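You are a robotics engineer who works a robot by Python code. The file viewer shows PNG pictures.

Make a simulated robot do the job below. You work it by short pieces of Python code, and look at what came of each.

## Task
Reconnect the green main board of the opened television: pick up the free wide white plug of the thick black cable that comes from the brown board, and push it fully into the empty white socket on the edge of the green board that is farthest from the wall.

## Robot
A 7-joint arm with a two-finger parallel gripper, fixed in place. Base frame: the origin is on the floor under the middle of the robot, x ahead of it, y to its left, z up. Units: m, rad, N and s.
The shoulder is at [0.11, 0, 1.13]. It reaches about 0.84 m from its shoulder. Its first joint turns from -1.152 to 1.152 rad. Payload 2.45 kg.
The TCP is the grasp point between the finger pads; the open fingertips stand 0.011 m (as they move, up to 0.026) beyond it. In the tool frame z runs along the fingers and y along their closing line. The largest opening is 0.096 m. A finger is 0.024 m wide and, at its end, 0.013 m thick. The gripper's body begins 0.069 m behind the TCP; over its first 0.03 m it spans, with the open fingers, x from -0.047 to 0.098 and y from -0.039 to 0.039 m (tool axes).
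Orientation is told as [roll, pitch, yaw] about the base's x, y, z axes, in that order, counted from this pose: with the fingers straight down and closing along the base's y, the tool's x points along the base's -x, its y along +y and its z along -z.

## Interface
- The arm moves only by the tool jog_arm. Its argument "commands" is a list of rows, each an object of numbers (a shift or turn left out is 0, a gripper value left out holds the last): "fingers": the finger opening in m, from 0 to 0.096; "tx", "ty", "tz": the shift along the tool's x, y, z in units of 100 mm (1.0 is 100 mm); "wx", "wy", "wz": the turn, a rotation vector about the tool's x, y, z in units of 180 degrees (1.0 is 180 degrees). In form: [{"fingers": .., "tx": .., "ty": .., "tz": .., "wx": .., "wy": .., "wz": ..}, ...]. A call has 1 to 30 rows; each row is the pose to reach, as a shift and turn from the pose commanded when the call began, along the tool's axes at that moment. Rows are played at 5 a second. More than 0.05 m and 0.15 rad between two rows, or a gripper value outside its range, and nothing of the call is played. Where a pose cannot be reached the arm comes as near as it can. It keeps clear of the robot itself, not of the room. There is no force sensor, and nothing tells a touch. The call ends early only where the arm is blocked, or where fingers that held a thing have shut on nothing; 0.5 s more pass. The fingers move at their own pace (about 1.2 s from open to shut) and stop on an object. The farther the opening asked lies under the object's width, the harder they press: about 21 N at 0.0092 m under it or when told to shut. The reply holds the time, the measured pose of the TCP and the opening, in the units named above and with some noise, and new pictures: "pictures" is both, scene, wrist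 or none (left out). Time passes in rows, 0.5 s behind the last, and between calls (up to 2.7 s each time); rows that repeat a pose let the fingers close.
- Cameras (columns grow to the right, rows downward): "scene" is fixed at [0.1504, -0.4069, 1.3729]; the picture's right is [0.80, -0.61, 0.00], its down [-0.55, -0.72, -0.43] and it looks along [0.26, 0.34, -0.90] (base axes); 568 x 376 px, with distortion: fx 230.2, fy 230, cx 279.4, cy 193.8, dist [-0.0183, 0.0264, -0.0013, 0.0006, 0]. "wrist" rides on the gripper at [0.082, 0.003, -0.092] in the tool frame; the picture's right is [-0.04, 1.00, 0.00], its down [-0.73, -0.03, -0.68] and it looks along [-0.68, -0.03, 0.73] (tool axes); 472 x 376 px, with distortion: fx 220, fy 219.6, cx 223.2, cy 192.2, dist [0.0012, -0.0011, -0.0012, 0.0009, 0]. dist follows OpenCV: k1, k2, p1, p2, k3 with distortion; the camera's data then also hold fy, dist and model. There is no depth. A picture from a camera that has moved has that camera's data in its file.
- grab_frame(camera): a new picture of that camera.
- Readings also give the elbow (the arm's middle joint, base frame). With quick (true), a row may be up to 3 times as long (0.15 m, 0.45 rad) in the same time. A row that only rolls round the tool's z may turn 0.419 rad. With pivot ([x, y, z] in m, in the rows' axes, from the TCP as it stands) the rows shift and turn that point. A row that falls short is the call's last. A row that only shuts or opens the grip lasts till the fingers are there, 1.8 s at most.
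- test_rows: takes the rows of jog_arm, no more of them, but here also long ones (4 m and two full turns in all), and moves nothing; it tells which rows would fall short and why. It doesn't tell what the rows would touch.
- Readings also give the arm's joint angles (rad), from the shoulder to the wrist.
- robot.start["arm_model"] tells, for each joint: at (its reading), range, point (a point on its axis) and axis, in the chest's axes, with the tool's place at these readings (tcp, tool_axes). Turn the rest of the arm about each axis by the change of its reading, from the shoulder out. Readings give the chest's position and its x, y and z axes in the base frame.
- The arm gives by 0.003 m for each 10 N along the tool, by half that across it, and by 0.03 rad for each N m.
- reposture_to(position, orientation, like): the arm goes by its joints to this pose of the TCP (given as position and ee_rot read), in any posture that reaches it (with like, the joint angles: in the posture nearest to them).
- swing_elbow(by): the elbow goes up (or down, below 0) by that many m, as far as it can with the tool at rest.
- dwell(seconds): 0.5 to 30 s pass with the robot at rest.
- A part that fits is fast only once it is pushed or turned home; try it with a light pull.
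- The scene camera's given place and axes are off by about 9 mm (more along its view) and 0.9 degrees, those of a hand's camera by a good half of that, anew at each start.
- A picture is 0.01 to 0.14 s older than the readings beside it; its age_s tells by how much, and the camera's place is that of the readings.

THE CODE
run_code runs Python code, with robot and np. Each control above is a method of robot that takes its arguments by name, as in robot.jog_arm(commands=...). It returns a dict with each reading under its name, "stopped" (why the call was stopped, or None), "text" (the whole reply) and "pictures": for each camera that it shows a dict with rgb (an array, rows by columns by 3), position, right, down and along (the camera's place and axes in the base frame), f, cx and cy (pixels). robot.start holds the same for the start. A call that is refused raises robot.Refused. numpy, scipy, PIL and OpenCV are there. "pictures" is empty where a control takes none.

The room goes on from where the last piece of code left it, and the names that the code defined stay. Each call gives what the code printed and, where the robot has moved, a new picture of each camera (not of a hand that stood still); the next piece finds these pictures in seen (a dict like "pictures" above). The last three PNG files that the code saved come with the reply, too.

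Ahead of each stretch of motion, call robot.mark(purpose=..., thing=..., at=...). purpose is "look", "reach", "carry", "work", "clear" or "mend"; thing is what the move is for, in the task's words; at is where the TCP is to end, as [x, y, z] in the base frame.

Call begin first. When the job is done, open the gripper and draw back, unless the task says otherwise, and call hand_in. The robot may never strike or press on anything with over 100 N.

Request:
begin()

```text
The code runs in /workdir/runs/start0.
time: 0.0
position: [0.3393, -0.3639, 0.9637]
ee_rot: [-0.001, -0.001, 0.0]
opening: 0.096
joint angles: [0.867, 0.613, -0.183, 1.784, 0.154, 0.757, -1.129]
elbow: [0.241, -0.1632, 1.3787]
chest position: [0.1114, -0.0006, 1.1298]
chest axes: [[1.0, -0.0002, 0.0], [0.0002, 1.0, 0.0], [0.0, 0.0, 1.0]]
at 0 s; pictures: scene, wrist
```

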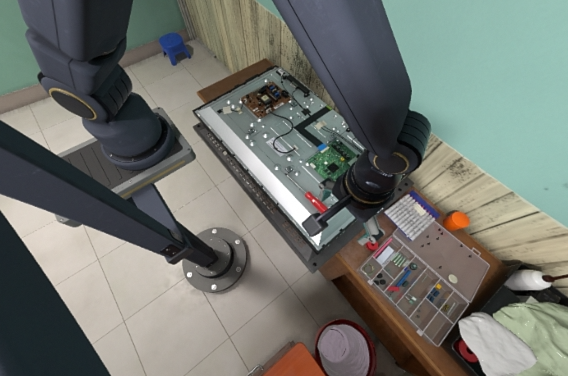

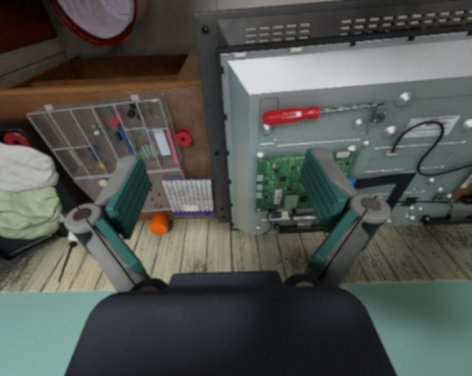

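```python
from PIL import Image
import cv2
print(robot.start.keys())
for k,v in robot.start.items():
    if k!='pictures': print(k,v)
for c,p in robot.start['pictures'].items():
    print(c,{k:v for k,v in p.items() if k!='rgb'})
def crop(p,box,s,name):
    im=Image.fromarray(p['rgb'] if isinstance(p,dict) else p).crop(box)
    im=im.resize((im.width*s,im.height*s),Image.BICUBIC); im.save(name)
S=robot.start['pictures']
crop(S['scene'],(190,50,400,260),5,'a.png')
crop(S['wrist'],(240,70,472,250),5,'b.png')
```

```text
dict_keys(['stopped', 'text', 'time', 'position', 'ee_rot', 'opening', 'joint angles', 'elbow', 'chest position', 'chest axes', 'pictures', 'arm_model'])
stopped None
text time: 0.0
position: [0.3393, -0.3639, 0.9637]
ee_rot: [-0.001, -0.001, 0.0]
opening: 0.096
joint angles: [0.867, 0.613, -0.183, 1.784, 0.154, 0.757, -1.129]
elbow: [0.241, -0.1632, 1.3787]
chest position: [0.1114, -0.0006, 1.1298]
chest axes: [[1.0, -0.0002, 0.0], [0.0002, 1.0, 0.0], [0.0, 0.0, 1.0]]
time 0.0
position [0.3393, -0.3639, 0.9637]
ee_rot [-0.001, -0.001, 0.0]
opening 0.096
joint angles [0.867, 0.613, -0.183, 1.784, 0.154, 0.757, -1.129]
elbow [0.241, -0.1632, 1.3787]
chest position [0.1114, -0.0006, 1.1298]
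chest axes [[1.0, -0.0002, 0.0], [0.0002, 1.0, 0.0], [0.0, 0.0, 1.0]]
arm_model {'at': [0.86673, 0.61313, -0.18378, 1.78425, 0.15376, 0.75677, -1.12975], 'range': [[-1.11701, 1.11701], [-1.46608, 2.05949], [-2.56563, 2.56563], [0.03491, 2.56563], [-2.86234, 2.86234], [-2.00713, 2.00713], [-3.00197, 3.00197]], 'point': [[0.0, 0.0, -0.116], [0.0, 0.0, 0.0], [0.036, -0.0424, 0.0791], [0.1307, -0.1617, 0.248], [0.171, -0.2371, 0.1977], [0.2304, -0.363, 0.0508], [0.2304, -0.363, -0.0142]], 'axis': [[0.0, 0.0, -1.0], [0.7623, 0.6473, 0.0], [0.3724, -0.4386, 0.8179], [0.8462, 0.5224, -0.1052], [0.2936, -0.6217, -0.7261], [0.9043, 0.4269, 0.0001], [0.0006, -0.0011, -1.0]], 'slides': [False, False, False, False, False, False, False], 'tcp': [0.2305, -0.3632, -0.1658], 'tool_axes': [[-1.0, 0.0, -0.0006], [0.0, 1.0, -0.0011], [0.0006, -0.0011, -1.0]]}
scene {'position': array([ 0.1504, -0.4069,  1.3729]), 'right': array([ 0.795 , -0.6065,  0.    ]), 'down': array([-0.5477, -0.7179, -0.4298]), 'along': array([ 0.2607,  0.3417, -0.9029]), 'f': 230.2, 'cx': 279.4, 'cy': 193.8, 'fy': 230.0, 'dist': array([-0.0183,  0.0264, -0.0013,  0.0006,  0.    ]), 'model': 'radial', 'age_s': 0.021}
wrist {'position': array([ 0.2593, -0.3603,  1.0563]), 'right': array([ 4.180e-02,  9.991e-01, -5.000e-04]), 'down': array([ 0.7331, -0.0303,  0.6794]), 'along': array([ 0.6788, -0.0288, -0.7338]), 'f': 220.0, 'cx': 223.2, 'cy': 192.2, 'fy': 219.6, 'dist': array([ 0.0012, -0.0011, -0.0012,  0.0009,  0.    ]), 'model': 'radial', 'age_s': 0.039}
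at 0 s; pictures: a.png, b.png
```

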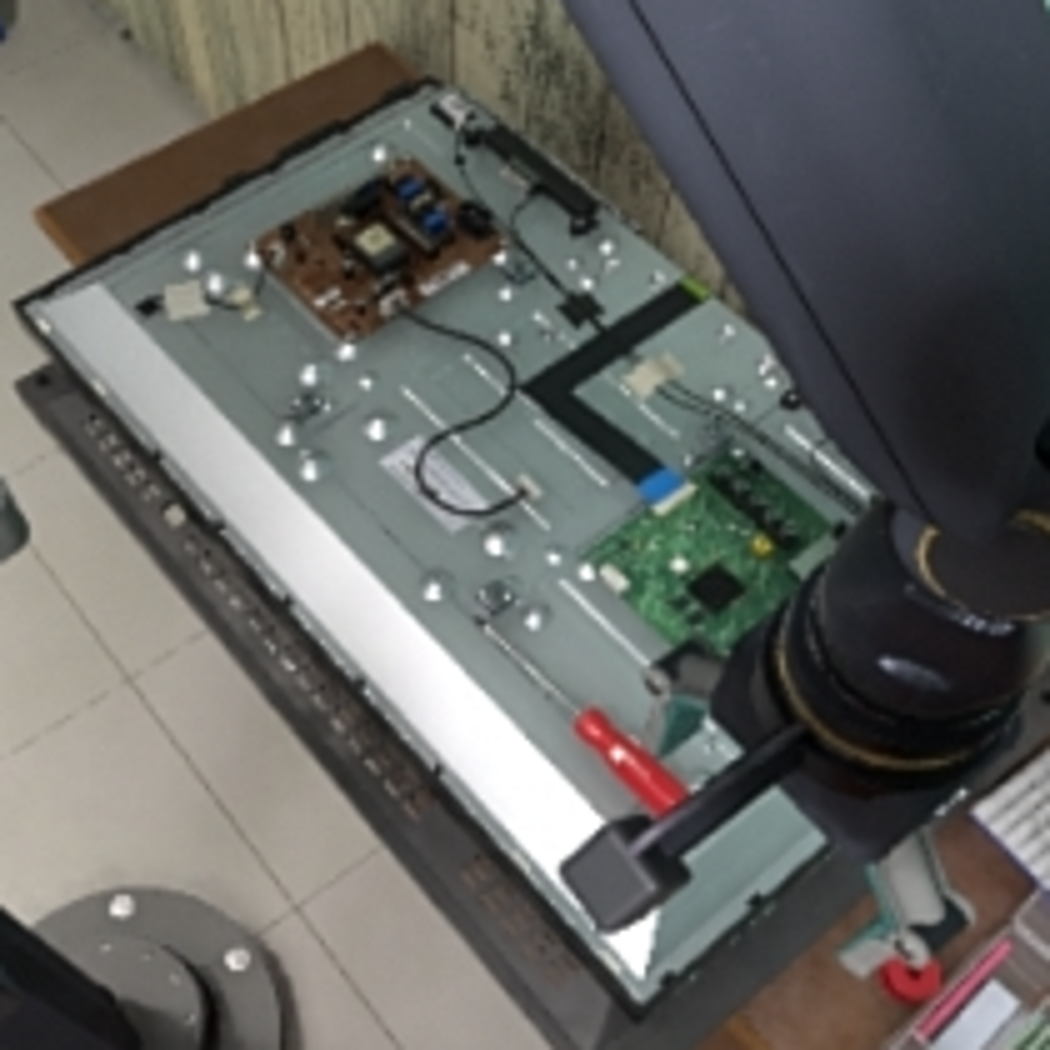

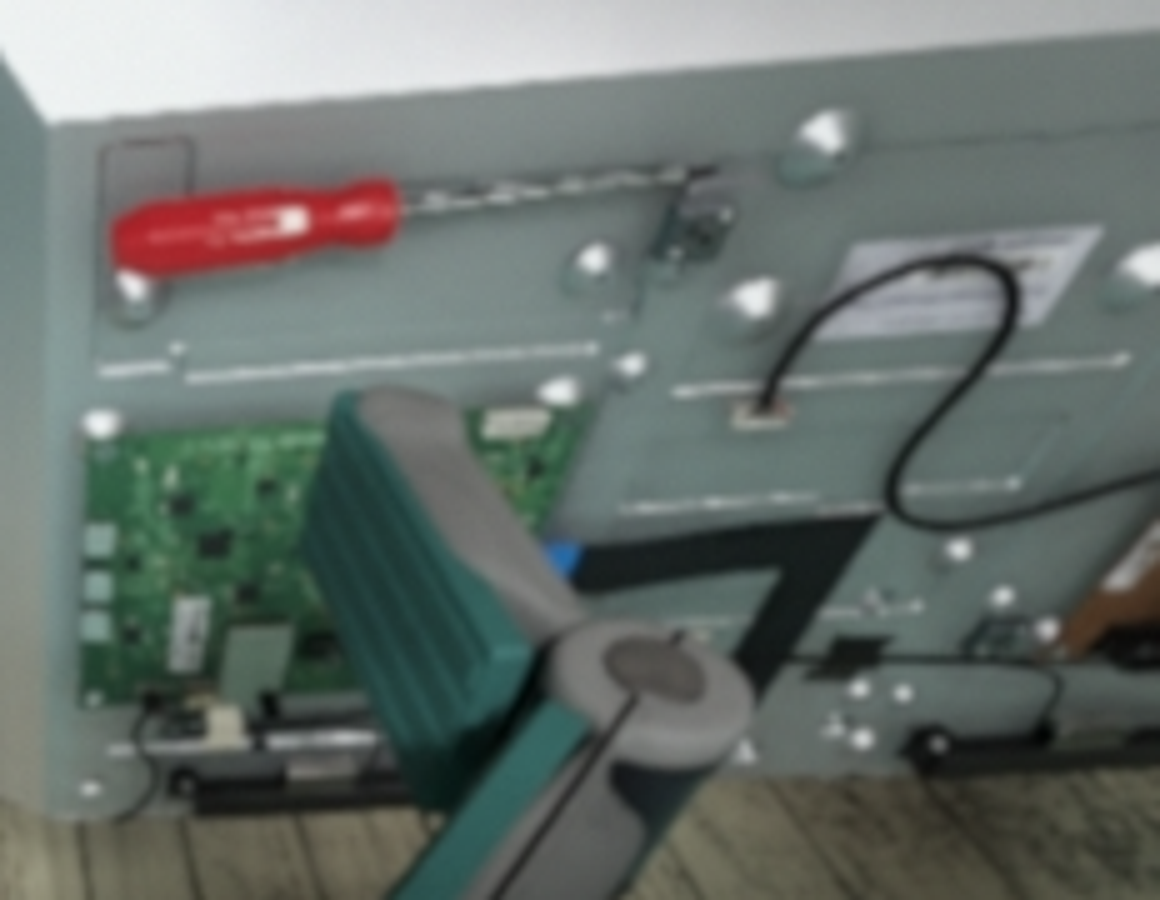

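```python
from scipy.spatial.transform import Rotation as Rot
def Kof(p): return np.array([[p['f'],0,p['cx']],[0,p['fy'],p['cy']],[0,0,1.]])
def Rc(p): return np.stack([p['right'],p['down'],p['along']],1)
def ray(p,uv):
    n=cv2.undistortPoints(np.array([[uv]],float),Kof(p),np.array(p['dist']))[0,0]
    d=Rc(p)@np.array([n[0],n[1],1]); return np.array(p['position']),d/np.linalg.norm(d)
def proj(p,X):
    X=np.atleast_2d(X).astype(float); Xc=(X-p['position'])@Rc(p)
    return cv2.projectPoints(Xc,np.zeros(3),np.zeros(3),Kof(p),np.array(p['dist']))[0][:,0]
def tri(obs):
    A=np.zeros((3,3));b=np.zeros(3)
    for p,uv in obs:
        o,d=ray(p,uv);M=np.eye(3)-np.outer(d,d);A+=M;b+=M@o
    X=np.linalg.solve(A,b)
    return X,[np.round(proj(p,X)[0]-uv,2) for p,uv in obs]
def onz(p,uv,z):
    o,d=ray(p,uv);return o+d*(z-o[2])/d[2]
def avg(cam,n=8):
    ps=[robot.grab_frame(camera=cam)['pictures'][cam] for i in range(n)]
    p=dict(ps[0]);p['f32']=np.mean([q['rgb'].astype(np.float32) for q in ps],0);p['rgb']=p['f32'].round().astype(np.uint8)
    for k in['position','right','down','along']:p[k]=np.mean([q[k] for q in ps],0)
    return p
r=robot.grab_frame(camera='wrist');print(r['text'])
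s0=avg('scene');w0=avg('wrist')
crop(s0,(265,125,345,185),12,'a.png')
crop(w0,(325,110,425,180),10,'b.png')
def sc(x,y):return (190+x/5-.5,50+y/5-.5)
def wr(x,y):return (240+x/5-.5,70+y/5-.5)
for n,a,b in [('plug',(528,487),(762,416)),('sock',(613,577),(517,424)),('corner',(520,388),(880,515)),('sdtip',(478,620),(718,171)),('b1',(496,545),(755,298)),('b2',(554,557),(631,365)),('b3',(433,588),(824,134)),('lab',(380,462),(1101,227))]:
    print(n,tri([(s0,sc(*a)),(w0,wr(*b))]))
```

```text
taken
plug (array([ 0.52534127, -0.01713455,  0.66038798]), [array([ 0.55, -0.18]), array([ 0.72, -0.91])])
sock (array([ 0.52244046, -0.11948928,  0.66361074]), [array([ 0.76, -0.08]), array([ 1.03, -1.02])])
corner (array([0.58232494, 0.06291382, 0.65877789]), [array([ 0.56, -0.17]), array([ 0.8 , -0.84])])
sdtip (array([ 0.41659127, -0.09157678,  0.6736281 ]), [array([ 0.1 , -0.08]), array([ 0.07, -0.26])])
b1 (array([ 0.47650705, -0.0386593 ,  0.65138207]), [array([ 0.29, -0.15]), array([ 0.33, -0.59])])
b2 (array([ 0.50793644, -0.07081207,  0.64511093]), [array([ 0.5 , -0.15]), array([ 0.61, -0.83])])
b3 (array([ 0.42034281, -0.03249805,  0.63652346]), [array([-0.02,  0.01]), array([-0.06,  0.09])])
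lab (array([0.45176162, 0.07553346, 0.65348514]), [array([ 0.25, -0.17]), array([ 0.31, -0.62])])
at 0 s; pictures: a.png, b.png
```

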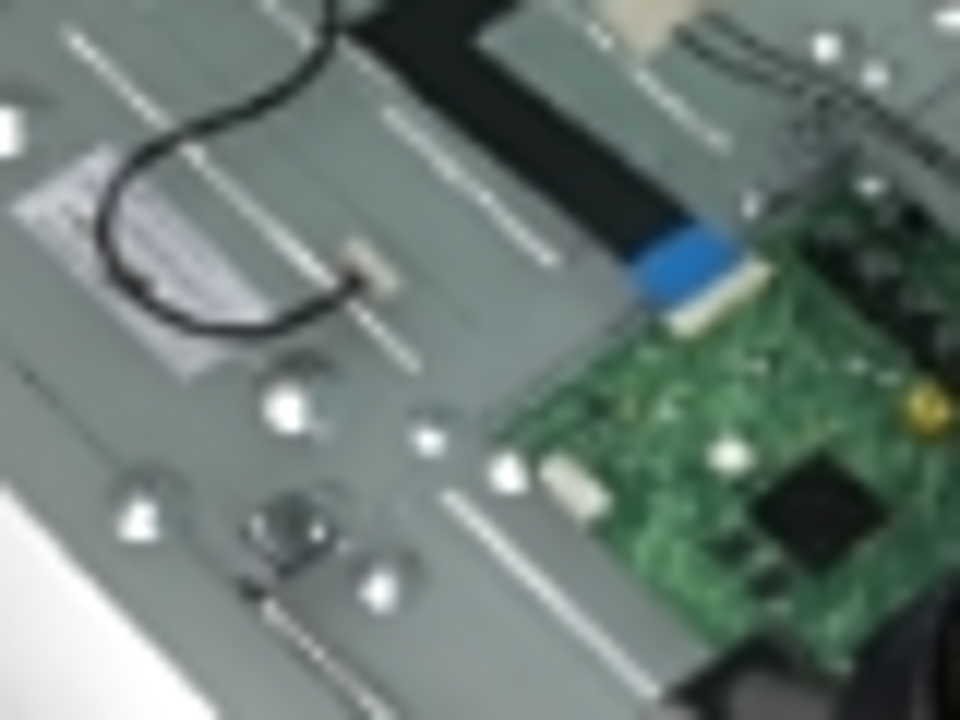

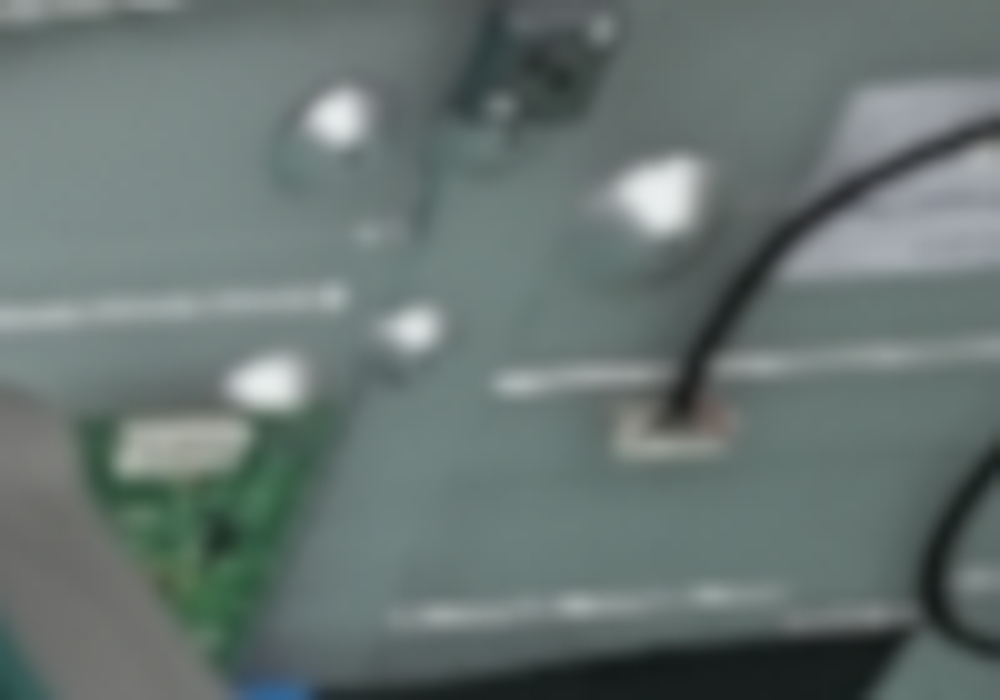

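```python
R0=np.diag([-1.,1,-1])
def Rof(rpy): return Rot.from_euler('xyz',rpy).as_matrix()@R0
cmd={'p':np.array(robot.start['position'],float),'R':Rof([0,0,0]),'g':0.096}
log=[]
def mkrows(poses):
    rows=[]
    for p,R,g in poses:
        t=cmd['R'].T@(np.array(p)-cmd['p'])*10; w=Rot.from_matrix(cmd['R'].T@R).as_rotvec()/np.pi
        d=dict(tx=t[0],ty=t[1],tz=t[2],wx=w[0],wy=w[1],wz=w[2])
        if g is not None:d['fingers']=g
        rows.append({k:float(v) for k,v in d.items()})
    return rows
def play(poses):
    r=robot.jog_arm(commands=mkrows(poses))
    cmd['p']=np.array(poses[-1][0],float);cmd['R']=poses[-1][1]
    for q in poses:
        if q[2] is not None:cmd['g']=q[2]
    log.append((dict(cmd),r));print(r['text']);print('stopped',r['stopped'],'cmd',cmd['p'].round(4))
    return r
def line(p,R=None,g=None,n=None,v=0.03):
    p=np.array(p,float);R=cmd['R'] if R is None else R
    rv=Rot.from_matrix(cmd['R'].T@R).as_rotvec()
    if n is None:n=int(max(2,np.ceil(np.linalg.norm(p-cmd['p'])/v),np.ceil(np.linalg.norm(rv)/0.09)))
    out=[]
    for i in range(1,n+1):
        s=i/n;s=s*s*(3-2*s)
        out.append((cmd['p']+(p-cmd['p'])*s,cmd['R']@Rot.from_rotvec(rv*s).as_matrix(),g))
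    return out
ps=[robot.grab_frame(camera='wrist')['pictures']['wrist'] for i in range(6)]
print(np.array([q['position'] for q in ps]),np.array([q['along'] for q in ps]))
robot.mark(purpose='reach',thing='free wide white plug',at=[0.52,-0.017,0.685])
r=play(line([0.475,-0.125,0.775],g=0.055))
w1=avg('wrist');s1=avg('scene')
crop(w1,(130,70,400,250),4,'a.png')
```

```text
[[ 0.2593 -0.3603  1.0563]
 [ 0.2593 -0.3603  1.0563]
 [ 0.2593 -0.3603  1.0563]
 [ 0.2593 -0.3603  1.0563]
 [ 0.2593 -0.3603  1.0563]
 [ 0.2593 -0.3603  1.0563]] [[ 0.6788 -0.0288 -0.7338]
 [ 0.6788 -0.0288 -0.7338]
 [ 0.6788 -0.0288 -0.7338]
 [ 0.6788 -0.0288 -0.7338]
 [ 0.6788 -0.0288 -0.7338]
 [ 0.6788 -0.0288 -0.7338]]
time: 2.9
position: [0.4777, -0.124, 0.7764]
ee_rot: [-0.001, -0.001, 0.0]
opening: 0.0548
joint angles: [0.246, 1.023, -0.094, 1.88, 0.316, 0.255, -0.602]
elbow: [0.3902, -0.0708, 1.2735]
joints allow a turn about the tool's z of: [4.363, -3.665]
chest position: [0.1114, -0.0006, 1.1298]
chest axes: [[1.0, 0.0, 0.0], [0.0, 1.0, 0.0], [0.0, 0.0, 1.0]]
stopped None cmd [ 0.475 -0.125  0.775]
at 3 s; pictures: scene, wrist, a.png
```

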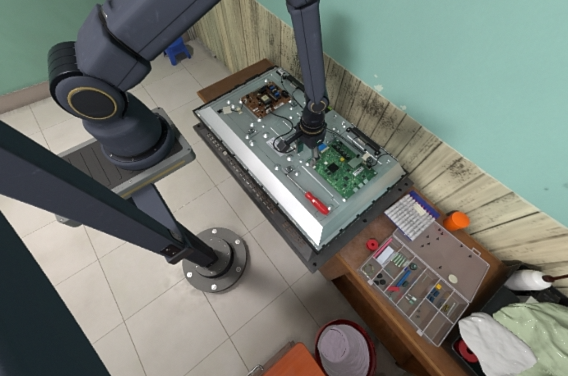

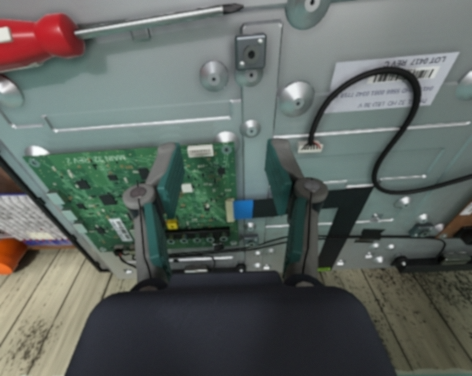

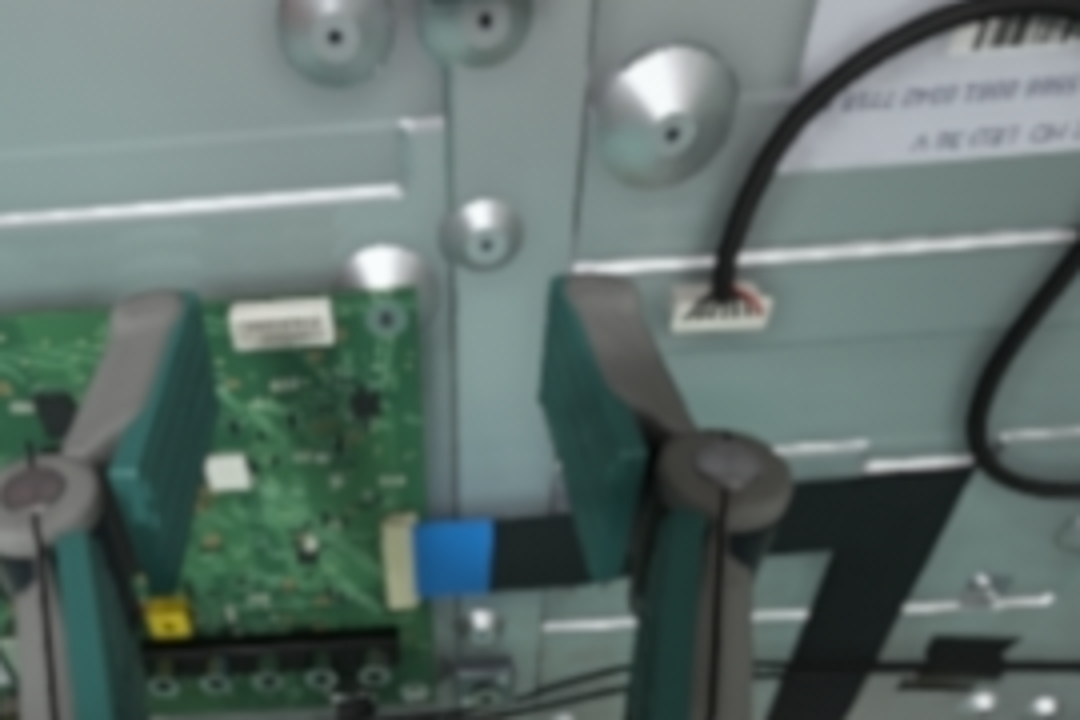

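```python
w1=avg('wrist',16)
crop(w1,(178,132,238,172),16,'a.png')
crop(w1,(282,120,342,165),16,'b.png')
crop(s1,(265,115,385,215),8,'c.png')
print({k:v for k,v in w1.items() if k not in('rgb','f32')})
def c1(x,y):return (130+x/4-.5,70+y/4-.5)
for n,a,b in [('plug',(720,308),(762,416)),('sock',(282,324),(517,424)),('corner',(972,466),(880,515))]:
    print(n,tri([(w1,c1(*a)),(w0,wr(*b))]))
```

```text
{'position': array([ 0.3961, -0.122 ,  0.8697]), 'right': array([ 0.0403,  0.9992, -0.002 ]), 'down': array([ 0.734 , -0.0283,  0.6786]), 'along': array([ 0.678 , -0.0289, -0.7345]), 'f': 220.0, 'cx': 223.2, 'cy': 192.2, 'fy': 219.6, 'dist': array([ 0.0012, -0.0011, -0.0012,  0.0009,  0.    ]), 'model': 'radial', 'age_s': 0.028}
plug (array([ 0.5026061 , -0.04953744,  0.69726864]), [array([-0.  , -0.05]), array([-0.03,  0.02])])
sock (array([ 0.49701681, -0.14641371,  0.70574587]), [array([-0.01, -0.61]), array([-0.06,  0.28])])
corner (array([0.56912862, 0.04193807, 0.67845375]), [array([-0.16, -0.37]), array([0.06, 0.19])])
at 3 s; pictures: a.png, b.png, c.png
```

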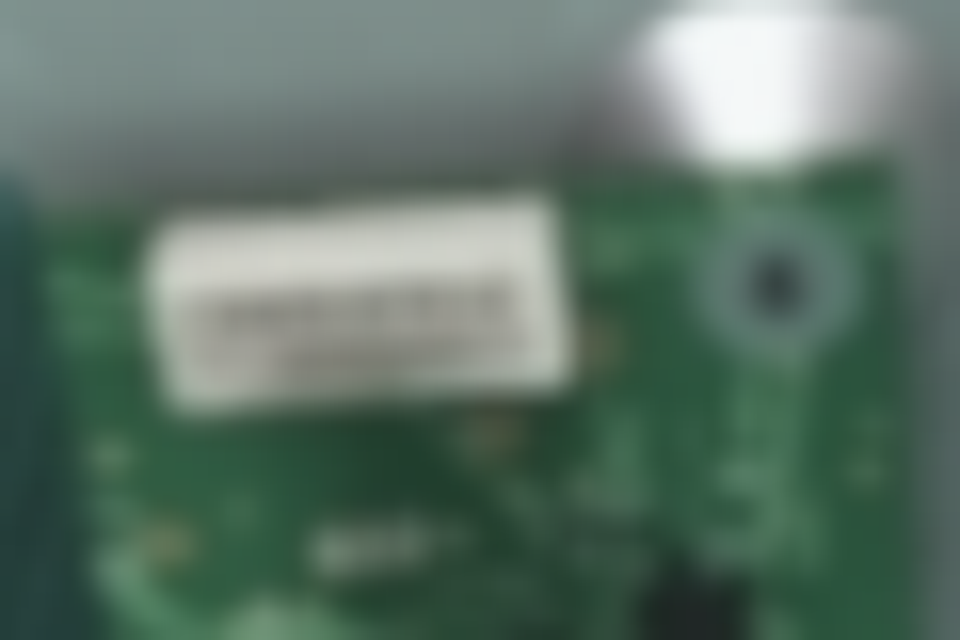

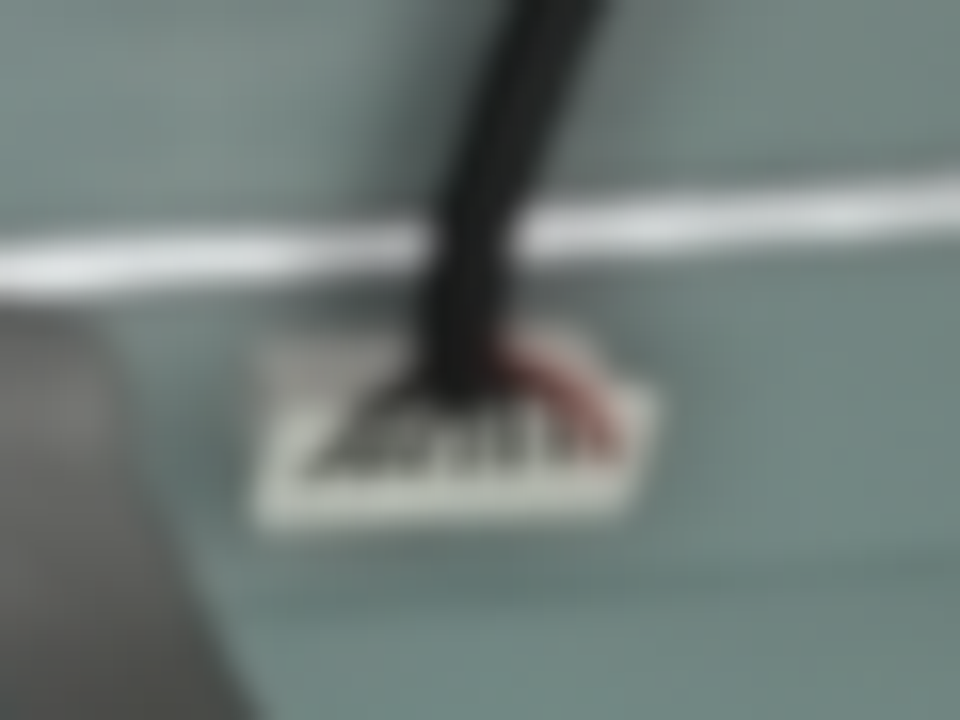

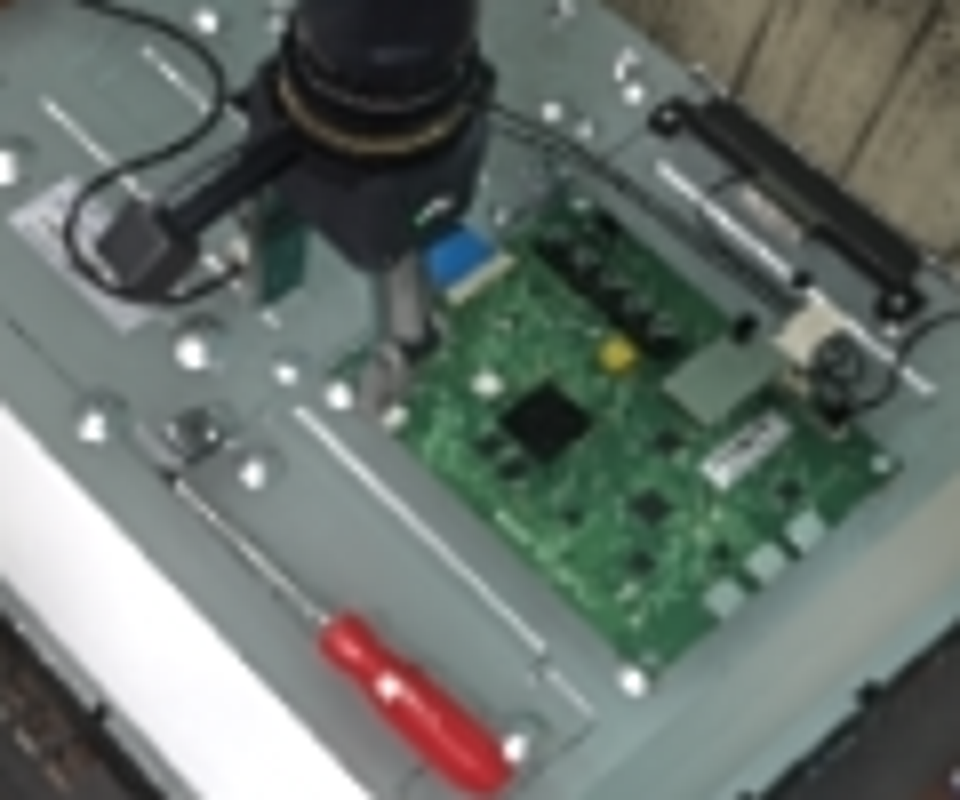

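```python
robot.mark(purpose='reach',thing='free wide white plug',at=[0.503,-0.05,0.72])
r=play(line([0.492,-0.051,0.762],g=0.045,n=5))
w2=avg('wrist',16);s2=avg('scene')
crop(w2,(70,50,340,230),4,'a.png')
crop(w2,(195,115,255,165),16,'b.png')
print({k:v for k,v in w2.items() if k not in('rgb','f32')})
```

```text
time: 4.3
position: [0.4933, -0.0504, 0.7616]
ee_rot: [-0.003, 0.001, 0.0]
opening: 0.0449
joint angles: [0.044, 1.063, -0.101, 1.864, 0.375, 0.236, -0.457]
elbow: [0.4037, -0.0167, 1.2635]
joints allow a turn about the tool's z of: [4.189, -3.84]
chest position: [0.1114, -0.0006, 1.1298]
chest axes: [[1.0, 0.0, 0.0], [0.0, 1.0, 0.0], [0.0, 0.0, 1.0]]
stopped None cmd [ 0.492 -0.051  0.762]
{'position': array([ 0.4127, -0.0461,  0.8566]), 'right': array([ 0.0377,  0.9993, -0.004 ]), 'down': array([ 0.7348, -0.025 ,  0.6779]), 'along': array([ 0.6772, -0.0284, -0.7352]), 'f': 220.0, 'cx': 223.2, 'cy': 192.2, 'fy': 219.6, 'dist': array([ 0.0012, -0.0011, -0.0012,  0.0009,  0.    ]), 'model': 'radial', 'age_s': 0.039}
at 4 s; pictures: scene, wrist, a.png, b.png
```

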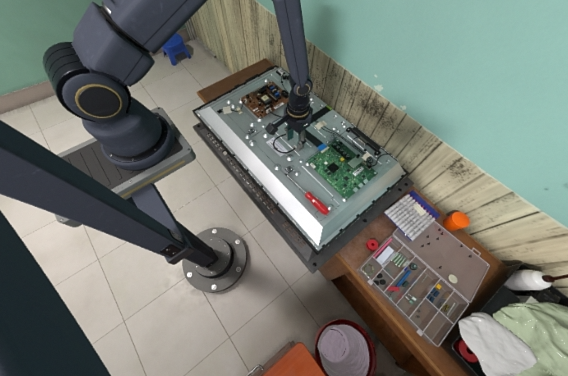

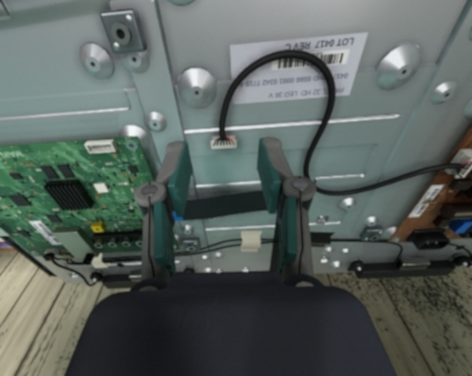

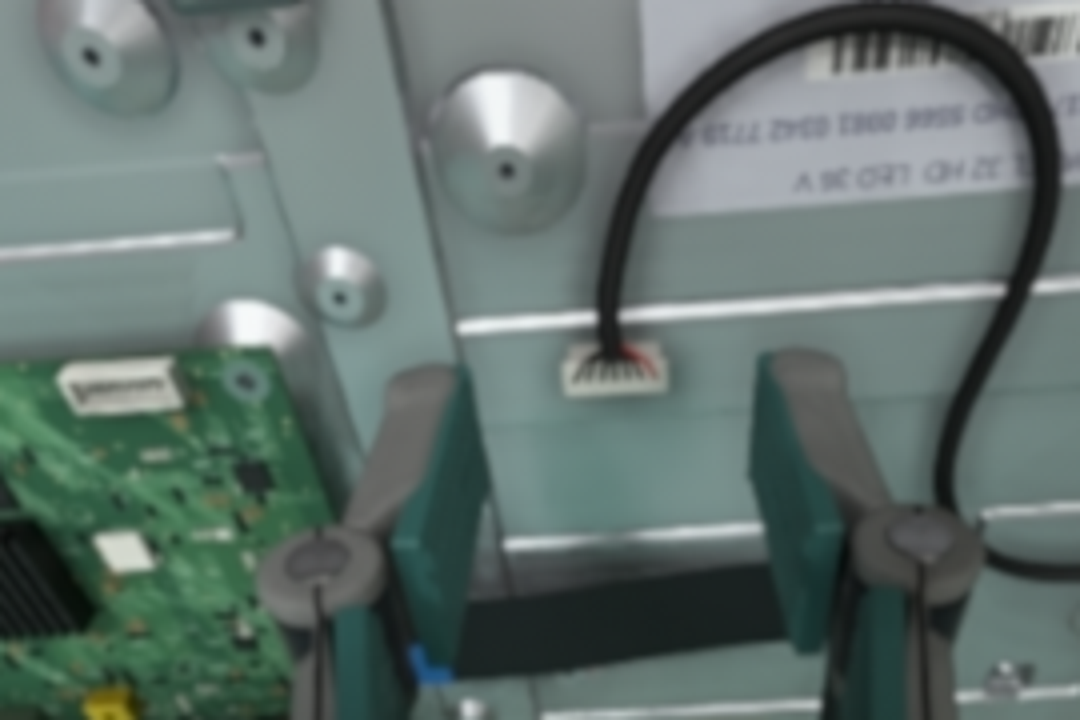

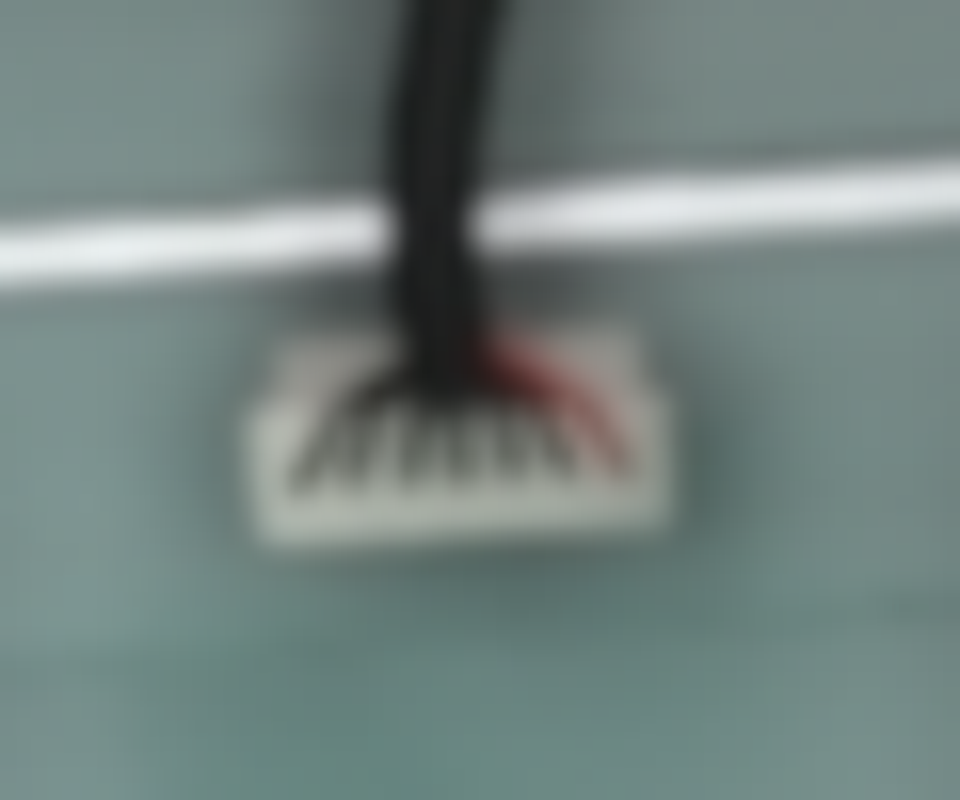

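```python
print({k:v for k,v in seen['wrist'].items() if k not in('rgb','f32')})
q=robot.grab_frame(camera='wrist');print(q.keys());print(q['pictures']['wrist']['position'])
def c2(x,y):return (70+x/4-.5,50+y/4-.5)
def cc(x0,y0,s):return lambda x,y:(x0+x/s-.5,y0+y/s-.5)
for n,a,b in [('h1',(335,37),(91,56)),('h2',(485,20),(257,37)),('h3',(673,133),(507,170)),('h4',(486,243),(339,298)),('screw',(386,319),(245,382)),('pcbcorner',(416,288),(272,349)),('chip',(366,404),(254,476)),('wh',(228,472),(125,552)),('rib',(400,190),(237,236))]:
    print(n,tri([(w1,c1(*a)),(w2,c2(*b))]))
A=cc(282,120,16);B=cc(195,115,16)
for n,a,b in [('farL',(252,532),(255,550)),('farR',(630,520),(675,530)),('nearR',(665,385),(672,392)),('nearL',(275,405),(245,410)),('botR',(590,325),(640,325)),('botL',(250,340),(272,342))]:
    print(n,tri([(w1,A(*a)),(w2,B(*b))]))
crop(w2,(75,127,135,167),16,'a.png')
crop(w2,(130,120,330,270),5,'b.png')
```

```text
{'position': array([ 0.4127, -0.0461,  0.8566]), 'right': array([ 0.0377,  0.9993, -0.004 ]), 'down': array([ 0.7348, -0.025 ,  0.6779]), 'along': array([ 0.6772, -0.0284, -0.7352]), 'f': 220.0, 'cx': 223.2, 'cy': 192.2, 'fy': 219.6, 'dist': array([ 0.0012, -0.0011, -0.0012,  0.0009,  0.    ]), 'model': 'radial', 'age_s': 0.039}
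dict_keys(['stopped', 'text', 'taken', 'pictures'])
[ 0.4127 -0.0461  0.8566]
h1 (array([ 0.44381627, -0.13154238,  0.69784012]), [array([-0.08,  0.8 ]), array([-0.12, -0.97])])
h2 (array([ 0.44240978, -0.10459127,  0.69670545]), [array([-0.14,  0.78]), array([-0.05, -0.96])])
h3 (array([ 0.46380951, -0.06732879,  0.69711485]), [array([-0.16,  0.7 ]), array([ 0.06, -0.83])])
h4 (array([ 0.4858885 , -0.10240734,  0.69681419]), [array([-0.1 ,  0.93]), array([-0.01, -1.07])])
screw (array([ 0.50082963, -0.12413548,  0.70133232]), [array([-0.05,  0.83]), array([-0.02, -0.94])])
pcbcorner (array([ 0.49472671, -0.11740591,  0.6992782 ]), [array([-0.07,  1.01]), array([-0.03, -1.14])])
chip (array([ 0.52390386, -0.12962881,  0.7015046 ]), [array([-0.03,  0.7 ]), array([-0.  , -0.78])])
wh (array([ 0.54289455, -0.16549841,  0.70340505]), [array([-0.01,  0.88]), array([-0.01, -0.97])])
rib (array([ 0.47545843, -0.1203589 ,  0.69189839]), [array([-0.07,  0.7 ]), array([-0.03, -0.82])])
farL (array([ 0.5068715 , -0.06059753,  0.70122887]), [array([-0.08,  0.64]), array([ 0.05, -0.73])])
farR (array([ 0.50733084, -0.03929627,  0.70022847]), [array([-0.07,  0.39]), array([ 0.05, -0.45])])
nearR (array([ 0.49932269, -0.03944133,  0.69991672]), [array([-0.14,  0.78]), array([ 0.08, -0.89])])
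nearL (array([ 0.49938623, -0.06055414,  0.70033602]), [array([-0.11,  0.71]), array([ 0.05, -0.82])])
botR (array([ 0.50008273, -0.04075108,  0.69178402]), [array([-0.12,  0.65]), array([ 0.08, -0.75])])
botL (array([ 0.50034013, -0.05965628,  0.69172792]), [array([-0.11,  0.7 ]), array([ 0.06, -0.8 ])])
at 4 s; pictures: a.png, b.png
```

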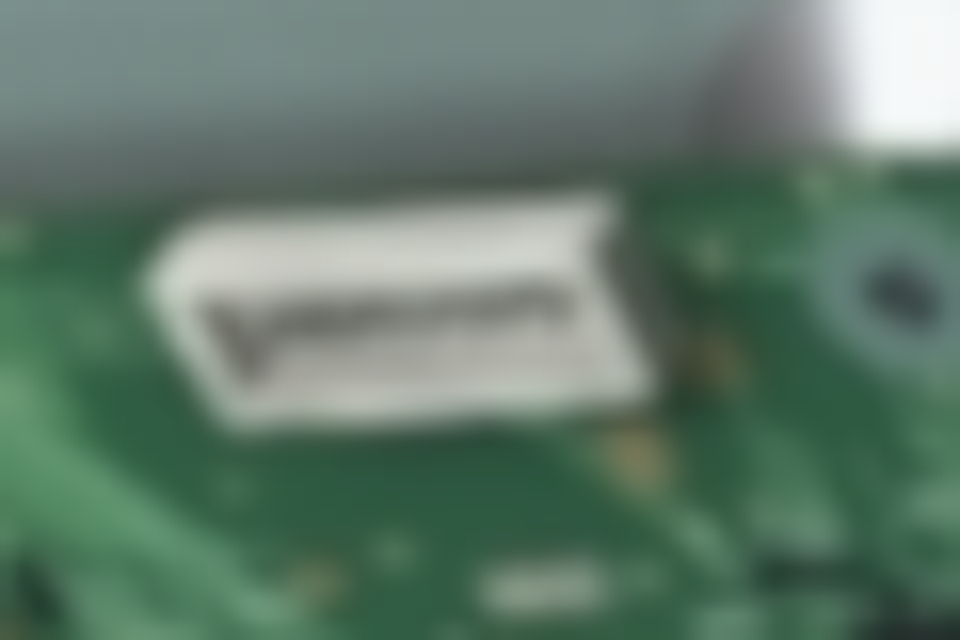

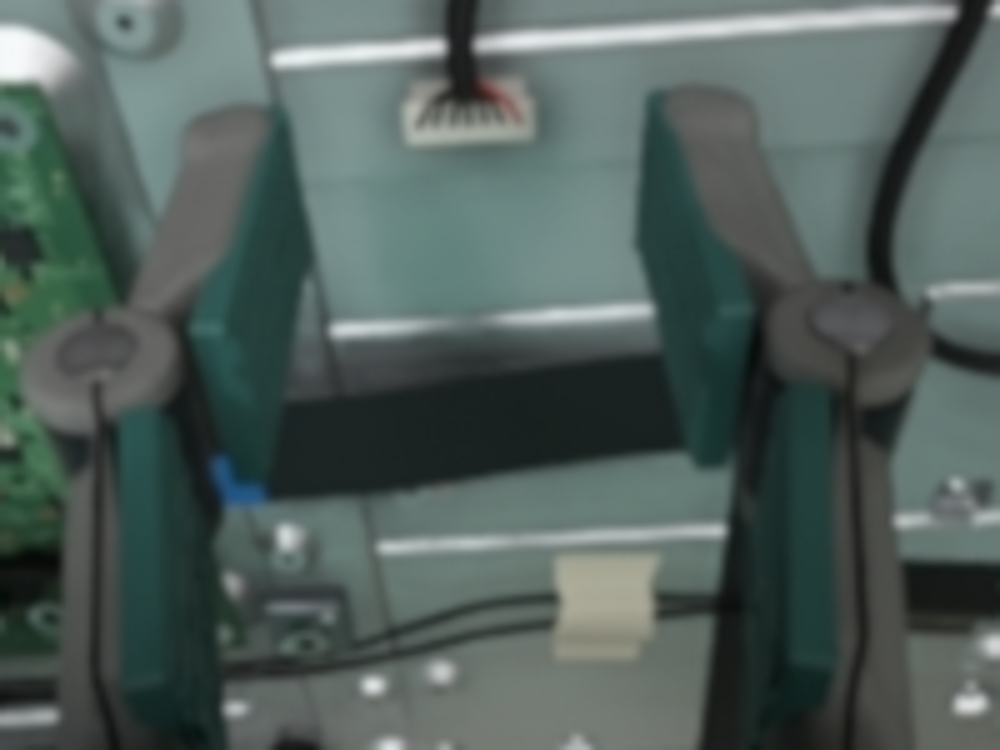

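```python
def crop2(p,box,s,gain=1.,gam=1.):
    a=p['f32'] if 'f32' in p else p['rgb'].astype(np.float32)
    x0,y0,x1,y1=box
    M=np.array([[1/s,0,x0+.5/s-.5],[0,1/s,y0+.5/s-.5]])
    b=cv2.warpAffine(a,M,(int((x1-x0)*s),int((y1-y0)*s)),flags=cv2.INTER_LANCZOS4|cv2.WARP_INVERSE_MAP)
    return (np.clip(b*gain/255,0,1)**gam*255).astype(np.uint8)
def sv(a,n):Image.fromarray(a).save(n)
def deconv(p,sig=0.8,k=0.01):
    a=p['f32'];H,W=a.shape[:2]
    fy=np.fft.fftfreq(H)[:,None];fx=np.fft.fftfreq(W)[None]
    G=np.exp(-2*np.pi**2*sig**2*(fx**2+fy**2));F=G/(G*G+k)*(1+k)
    q=dict(p);q['f32']=np.stack([np.fft.ifft2(np.fft.fft2(a[...,c])*F).real for c in range(3)],-1).astype(np.float32);return q
d2=deconv(w2);d1=deconv(w1);d0=deconv(w0)
sv(np.hstack([crop2(d2,(135,130,200,225),10,1.5),crop2(d2,(252,130,317,225),10,1.5)]),'a.png')
sv(np.hstack([crop2(d1,(122,130,187,225),10,1.5),crop2(d1,(262,130,327,225),10,1.5)]),'b.png')
sv(np.hstack([crop2(d0,(65,140,155,245),8,1.5),crop2(d0,(297,140,392,245),8,1.5)]),'c.png')
```

```text
at 4 s; pictures: a.png, b.png, c.png
```

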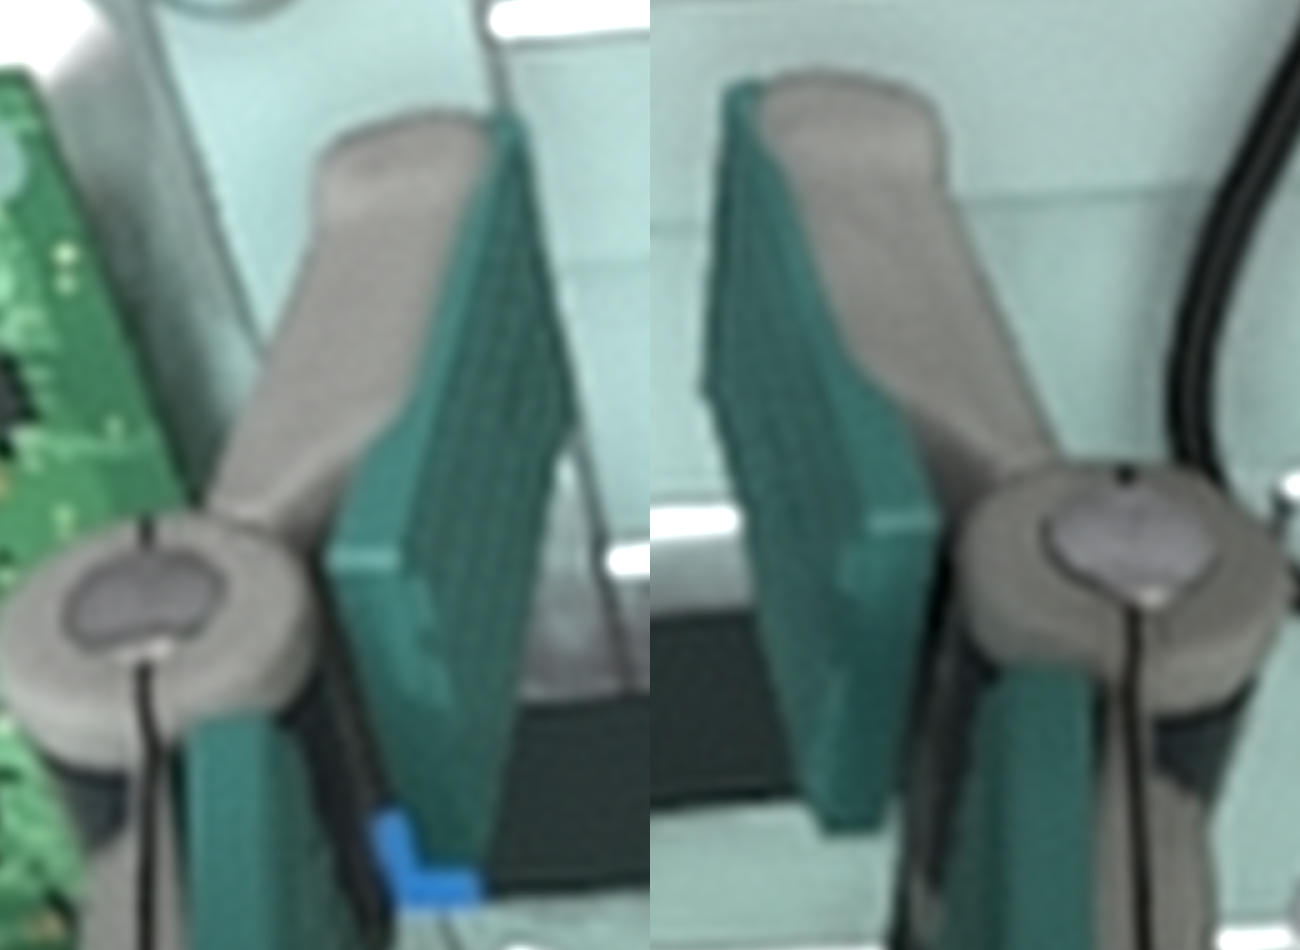

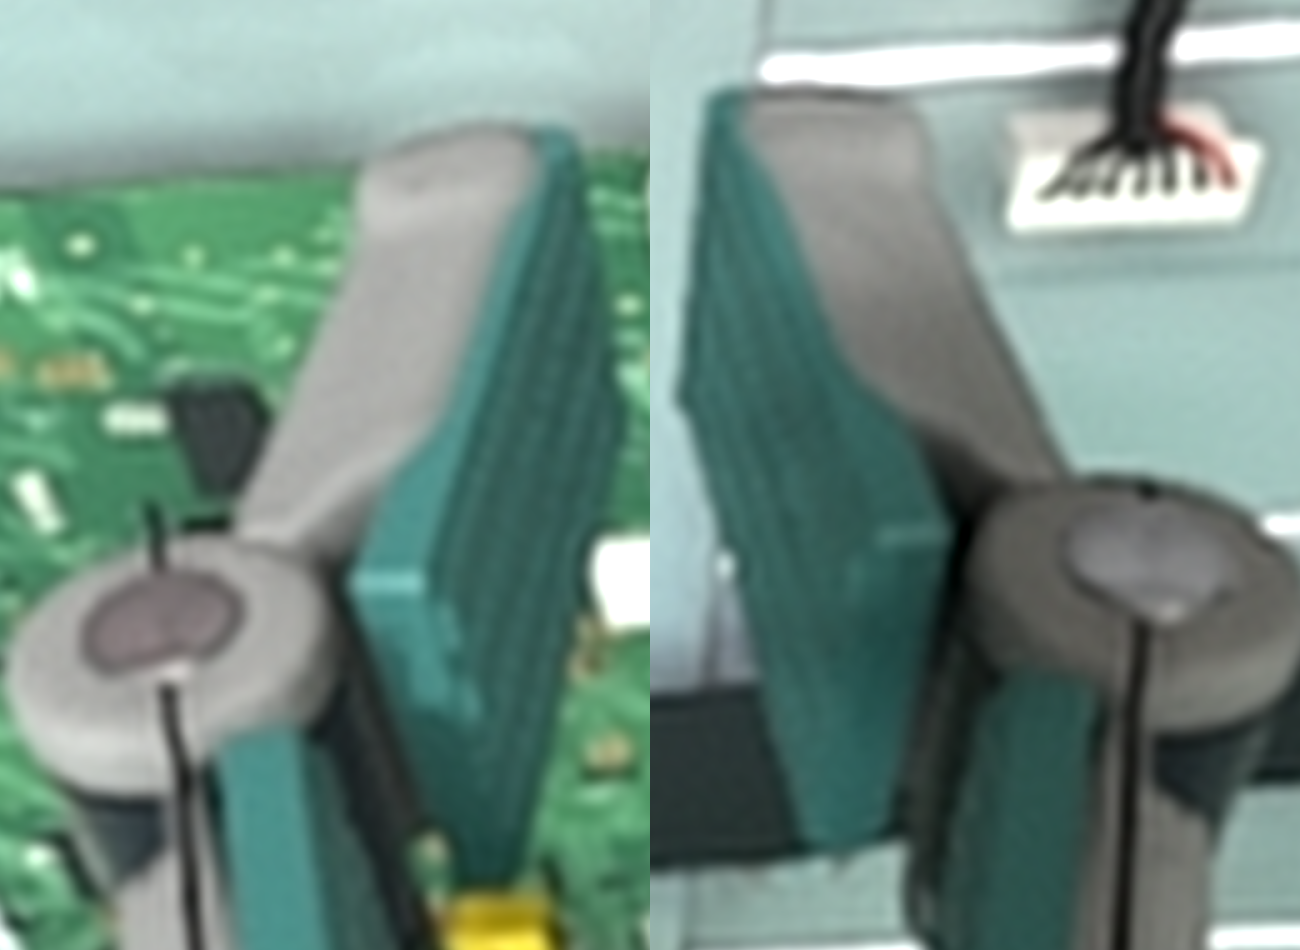

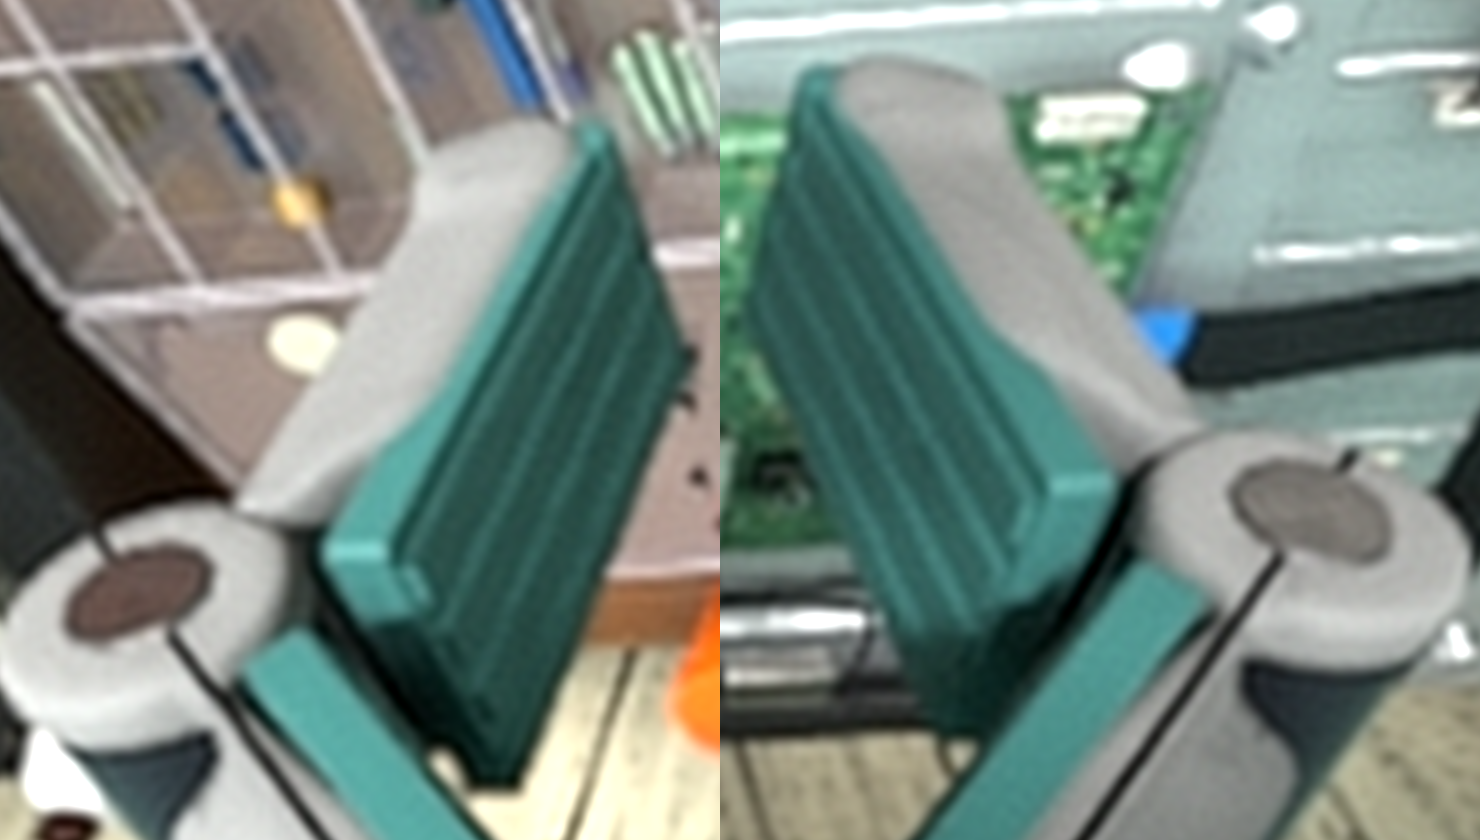

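```python
rd=[robot.start,log[0][1],log[1][1]];ws=[w0,w1,w2]
Rtc=Rot.from_matrix([Rof(r['ee_rot']).T@Rc(w) for r,w in zip(rd,ws)]).mean().as_matrix()
print(Rtc.T,[Rof(r['ee_rot']).T@(w['position']-r['position']) for r,w in zip(rd,ws)])
ptc=np.array([0.082,0.003,-0.092])
camT=dict(w2);camT.update(position=ptc,right=Rtc[:,0],down=Rtc[:,1],along=Rtc[:,2])
def pair(a,b,sep,cam=camT):
    o,da=ray(cam,a);o,db=ray(cam,b)
    A=np.stack([-da,db],1);t=np.linalg.lstsq(A,[0,sep,0],rcond=None)[0]
    return ((o+da*t[0]+o+db*t[1])/2*1000).round(2),((A@t-[0,sep,0])*1000).round(2)
F={}
L=cc(135,130,10);Rr=cc(252-65,130,10)
F[2]=(0.0449,[(L(522,115),Rr(725,85)),(L(577,418),Rr(702,388)),(L(400,560),Rr(870,522)),(L(478,872),Rr(822,835)),(L(146,598),Rr(1130,535)),(L(143,660),Rr(1133,603))])
L=cc(122,130,10);Rr=cc(262-65,130,10)
F[1]=(0.0548,[(L(572,132),Rr(707,95)),(L(627,430),Rr(678,400)),(L(420,583),Rr(878,538)),(L(520,893),Rr(815,850)),(L(163,620),Rr(1148,548)),(L(167,685),Rr(1138,620))])
L=cc(65,140,8);Rr=cc(297-90,140,8)
F[0]=(0.096,[(L(605,125),Rr(803,70)),(L(685,358),Rr(745,312)),(L(385,555),Rr(1050,488)),(L(520,790),Rr(935,735)),(L(140,593),Rr(1310,510)),(L(168,633),Rr(1283,553))])
for k,(sep,pp) in F.items():
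    print(sep)
    for n,(a,b) in zip(['neartip','fartip','neartop','fartop'],pp):print(' ',n,*pair(a,b,sep))
    for n,(a,b) in zip(['piv','rod'],pp[4:]):
        for e in(0.018,0.02,0.022):print(' ',n,e,*pair(a,b,sep+e))
```

```text
[[-3.99388137e-02  9.99201993e-01  5.17595610e-04]
 [-7.34191688e-01 -2.89947861e-02 -6.78322835e-01]
 [-6.77766521e-01 -2.74714237e-02  7.34763815e-01]] [array([ 0.07990736,  0.00350732, -0.09268351]), array([ 0.08150666,  0.00190662, -0.09338351]), array([ 0.08069496,  0.00401522, -0.09493183])]
0.0449
  neartip [13.48 -0.14 30.55] [ 0.21 -0.    0.12]
  fartip [-1.028e+01  1.000e-02  3.099e+01] [ 0.52 -0.01  0.39]
  neartop [ 17.28   0.58 -16.11] [ 0.28 -0.    0.24]
  fartop [ -4.08   0.59 -16.11] [ 0.5  -0.01  0.57]
  piv 0.018 [ 21.53   0.68 -22.76] [ 0.57 -0.01  0.5 ]
  piv 0.02 [ 19.61   0.6  -20.56] [ 0.59 -0.01  0.52]
  piv 0.022 [ 17.69   0.53 -18.36] [ 0.61 -0.01  0.53]
  rod 0.018 [ 19.78   0.61 -24.87] [ 0.41 -0.    0.38]
  rod 0.02 [ 17.8    0.53 -22.73] [ 0.42 -0.01  0.39]
  rod 0.022 [ 15.82   0.46 -20.6 ] [ 0.43 -0.01  0.4 ]
0.0548
  neartip [13.07 -0.15 29.62] [ 0.28 -0.    0.16]
  fartip [-9.33 -0.15 28.37] [ 0.25 -0.    0.19]
  neartop [ 16.61   0.44 -16.69] [ 0.31 -0.    0.27]
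  fartop [ -5.57   0.61 -16.05] [ 0.55 -0.01  0.64]
  piv 0.018 [ 20.79   0.65 -23.03] [ 0.65 -0.01  0.58]
  piv 0.02 [ 19.1    0.58 -21.14] [ 0.67 -0.01  0.59]
  piv 0.022 [ 17.42   0.52 -19.24] [ 0.69 -0.01  0.61]
  rod 0.018 [ 18.16   0.43 -24.44] [ 0.48 -0.01  0.46]
  rod 0.02 [ 16.41   0.36 -22.58] [ 0.5  -0.01  0.47]
  rod 0.022 [ 14.66   0.29 -20.72] [ 0.51 -0.01  0.48]
0.096
  neartip [13.31 -0.21 16.82] [ 0.55 -0.    0.34]
  fartip [-8.63 -0.1  16.43] [ 0.59 -0.01  0.49]
  neartop [ 14.51   0.39 -26.78] [ 0.66 -0.01  0.68]
  fartop [ -7.34   0.4  -26.4 ] [ 0.68 -0.01  0.93]
  piv 0.018 [ 18.28   0.47 -32.53] [ 0.71 -0.01  0.76]
  piv 0.02 [ 17.16   0.43 -31.48] [ 0.73 -0.01  0.78]
  piv 0.022 [ 16.05   0.38 -30.44] [ 0.74 -0.01  0.79]
  rod 0.018 [ 15.18   0.44 -32.5 ] [ 0.71 -0.01  0.8 ]
  rod 0.02 [ 14.01   0.39 -31.46] [ 0.73 -0.01  0.81]
  rod 0.022 [ 12.84   0.35 -30.41] [ 0.74 -0.01  0.83]
at 4 s; pictures: none, as the robot has not moved
```

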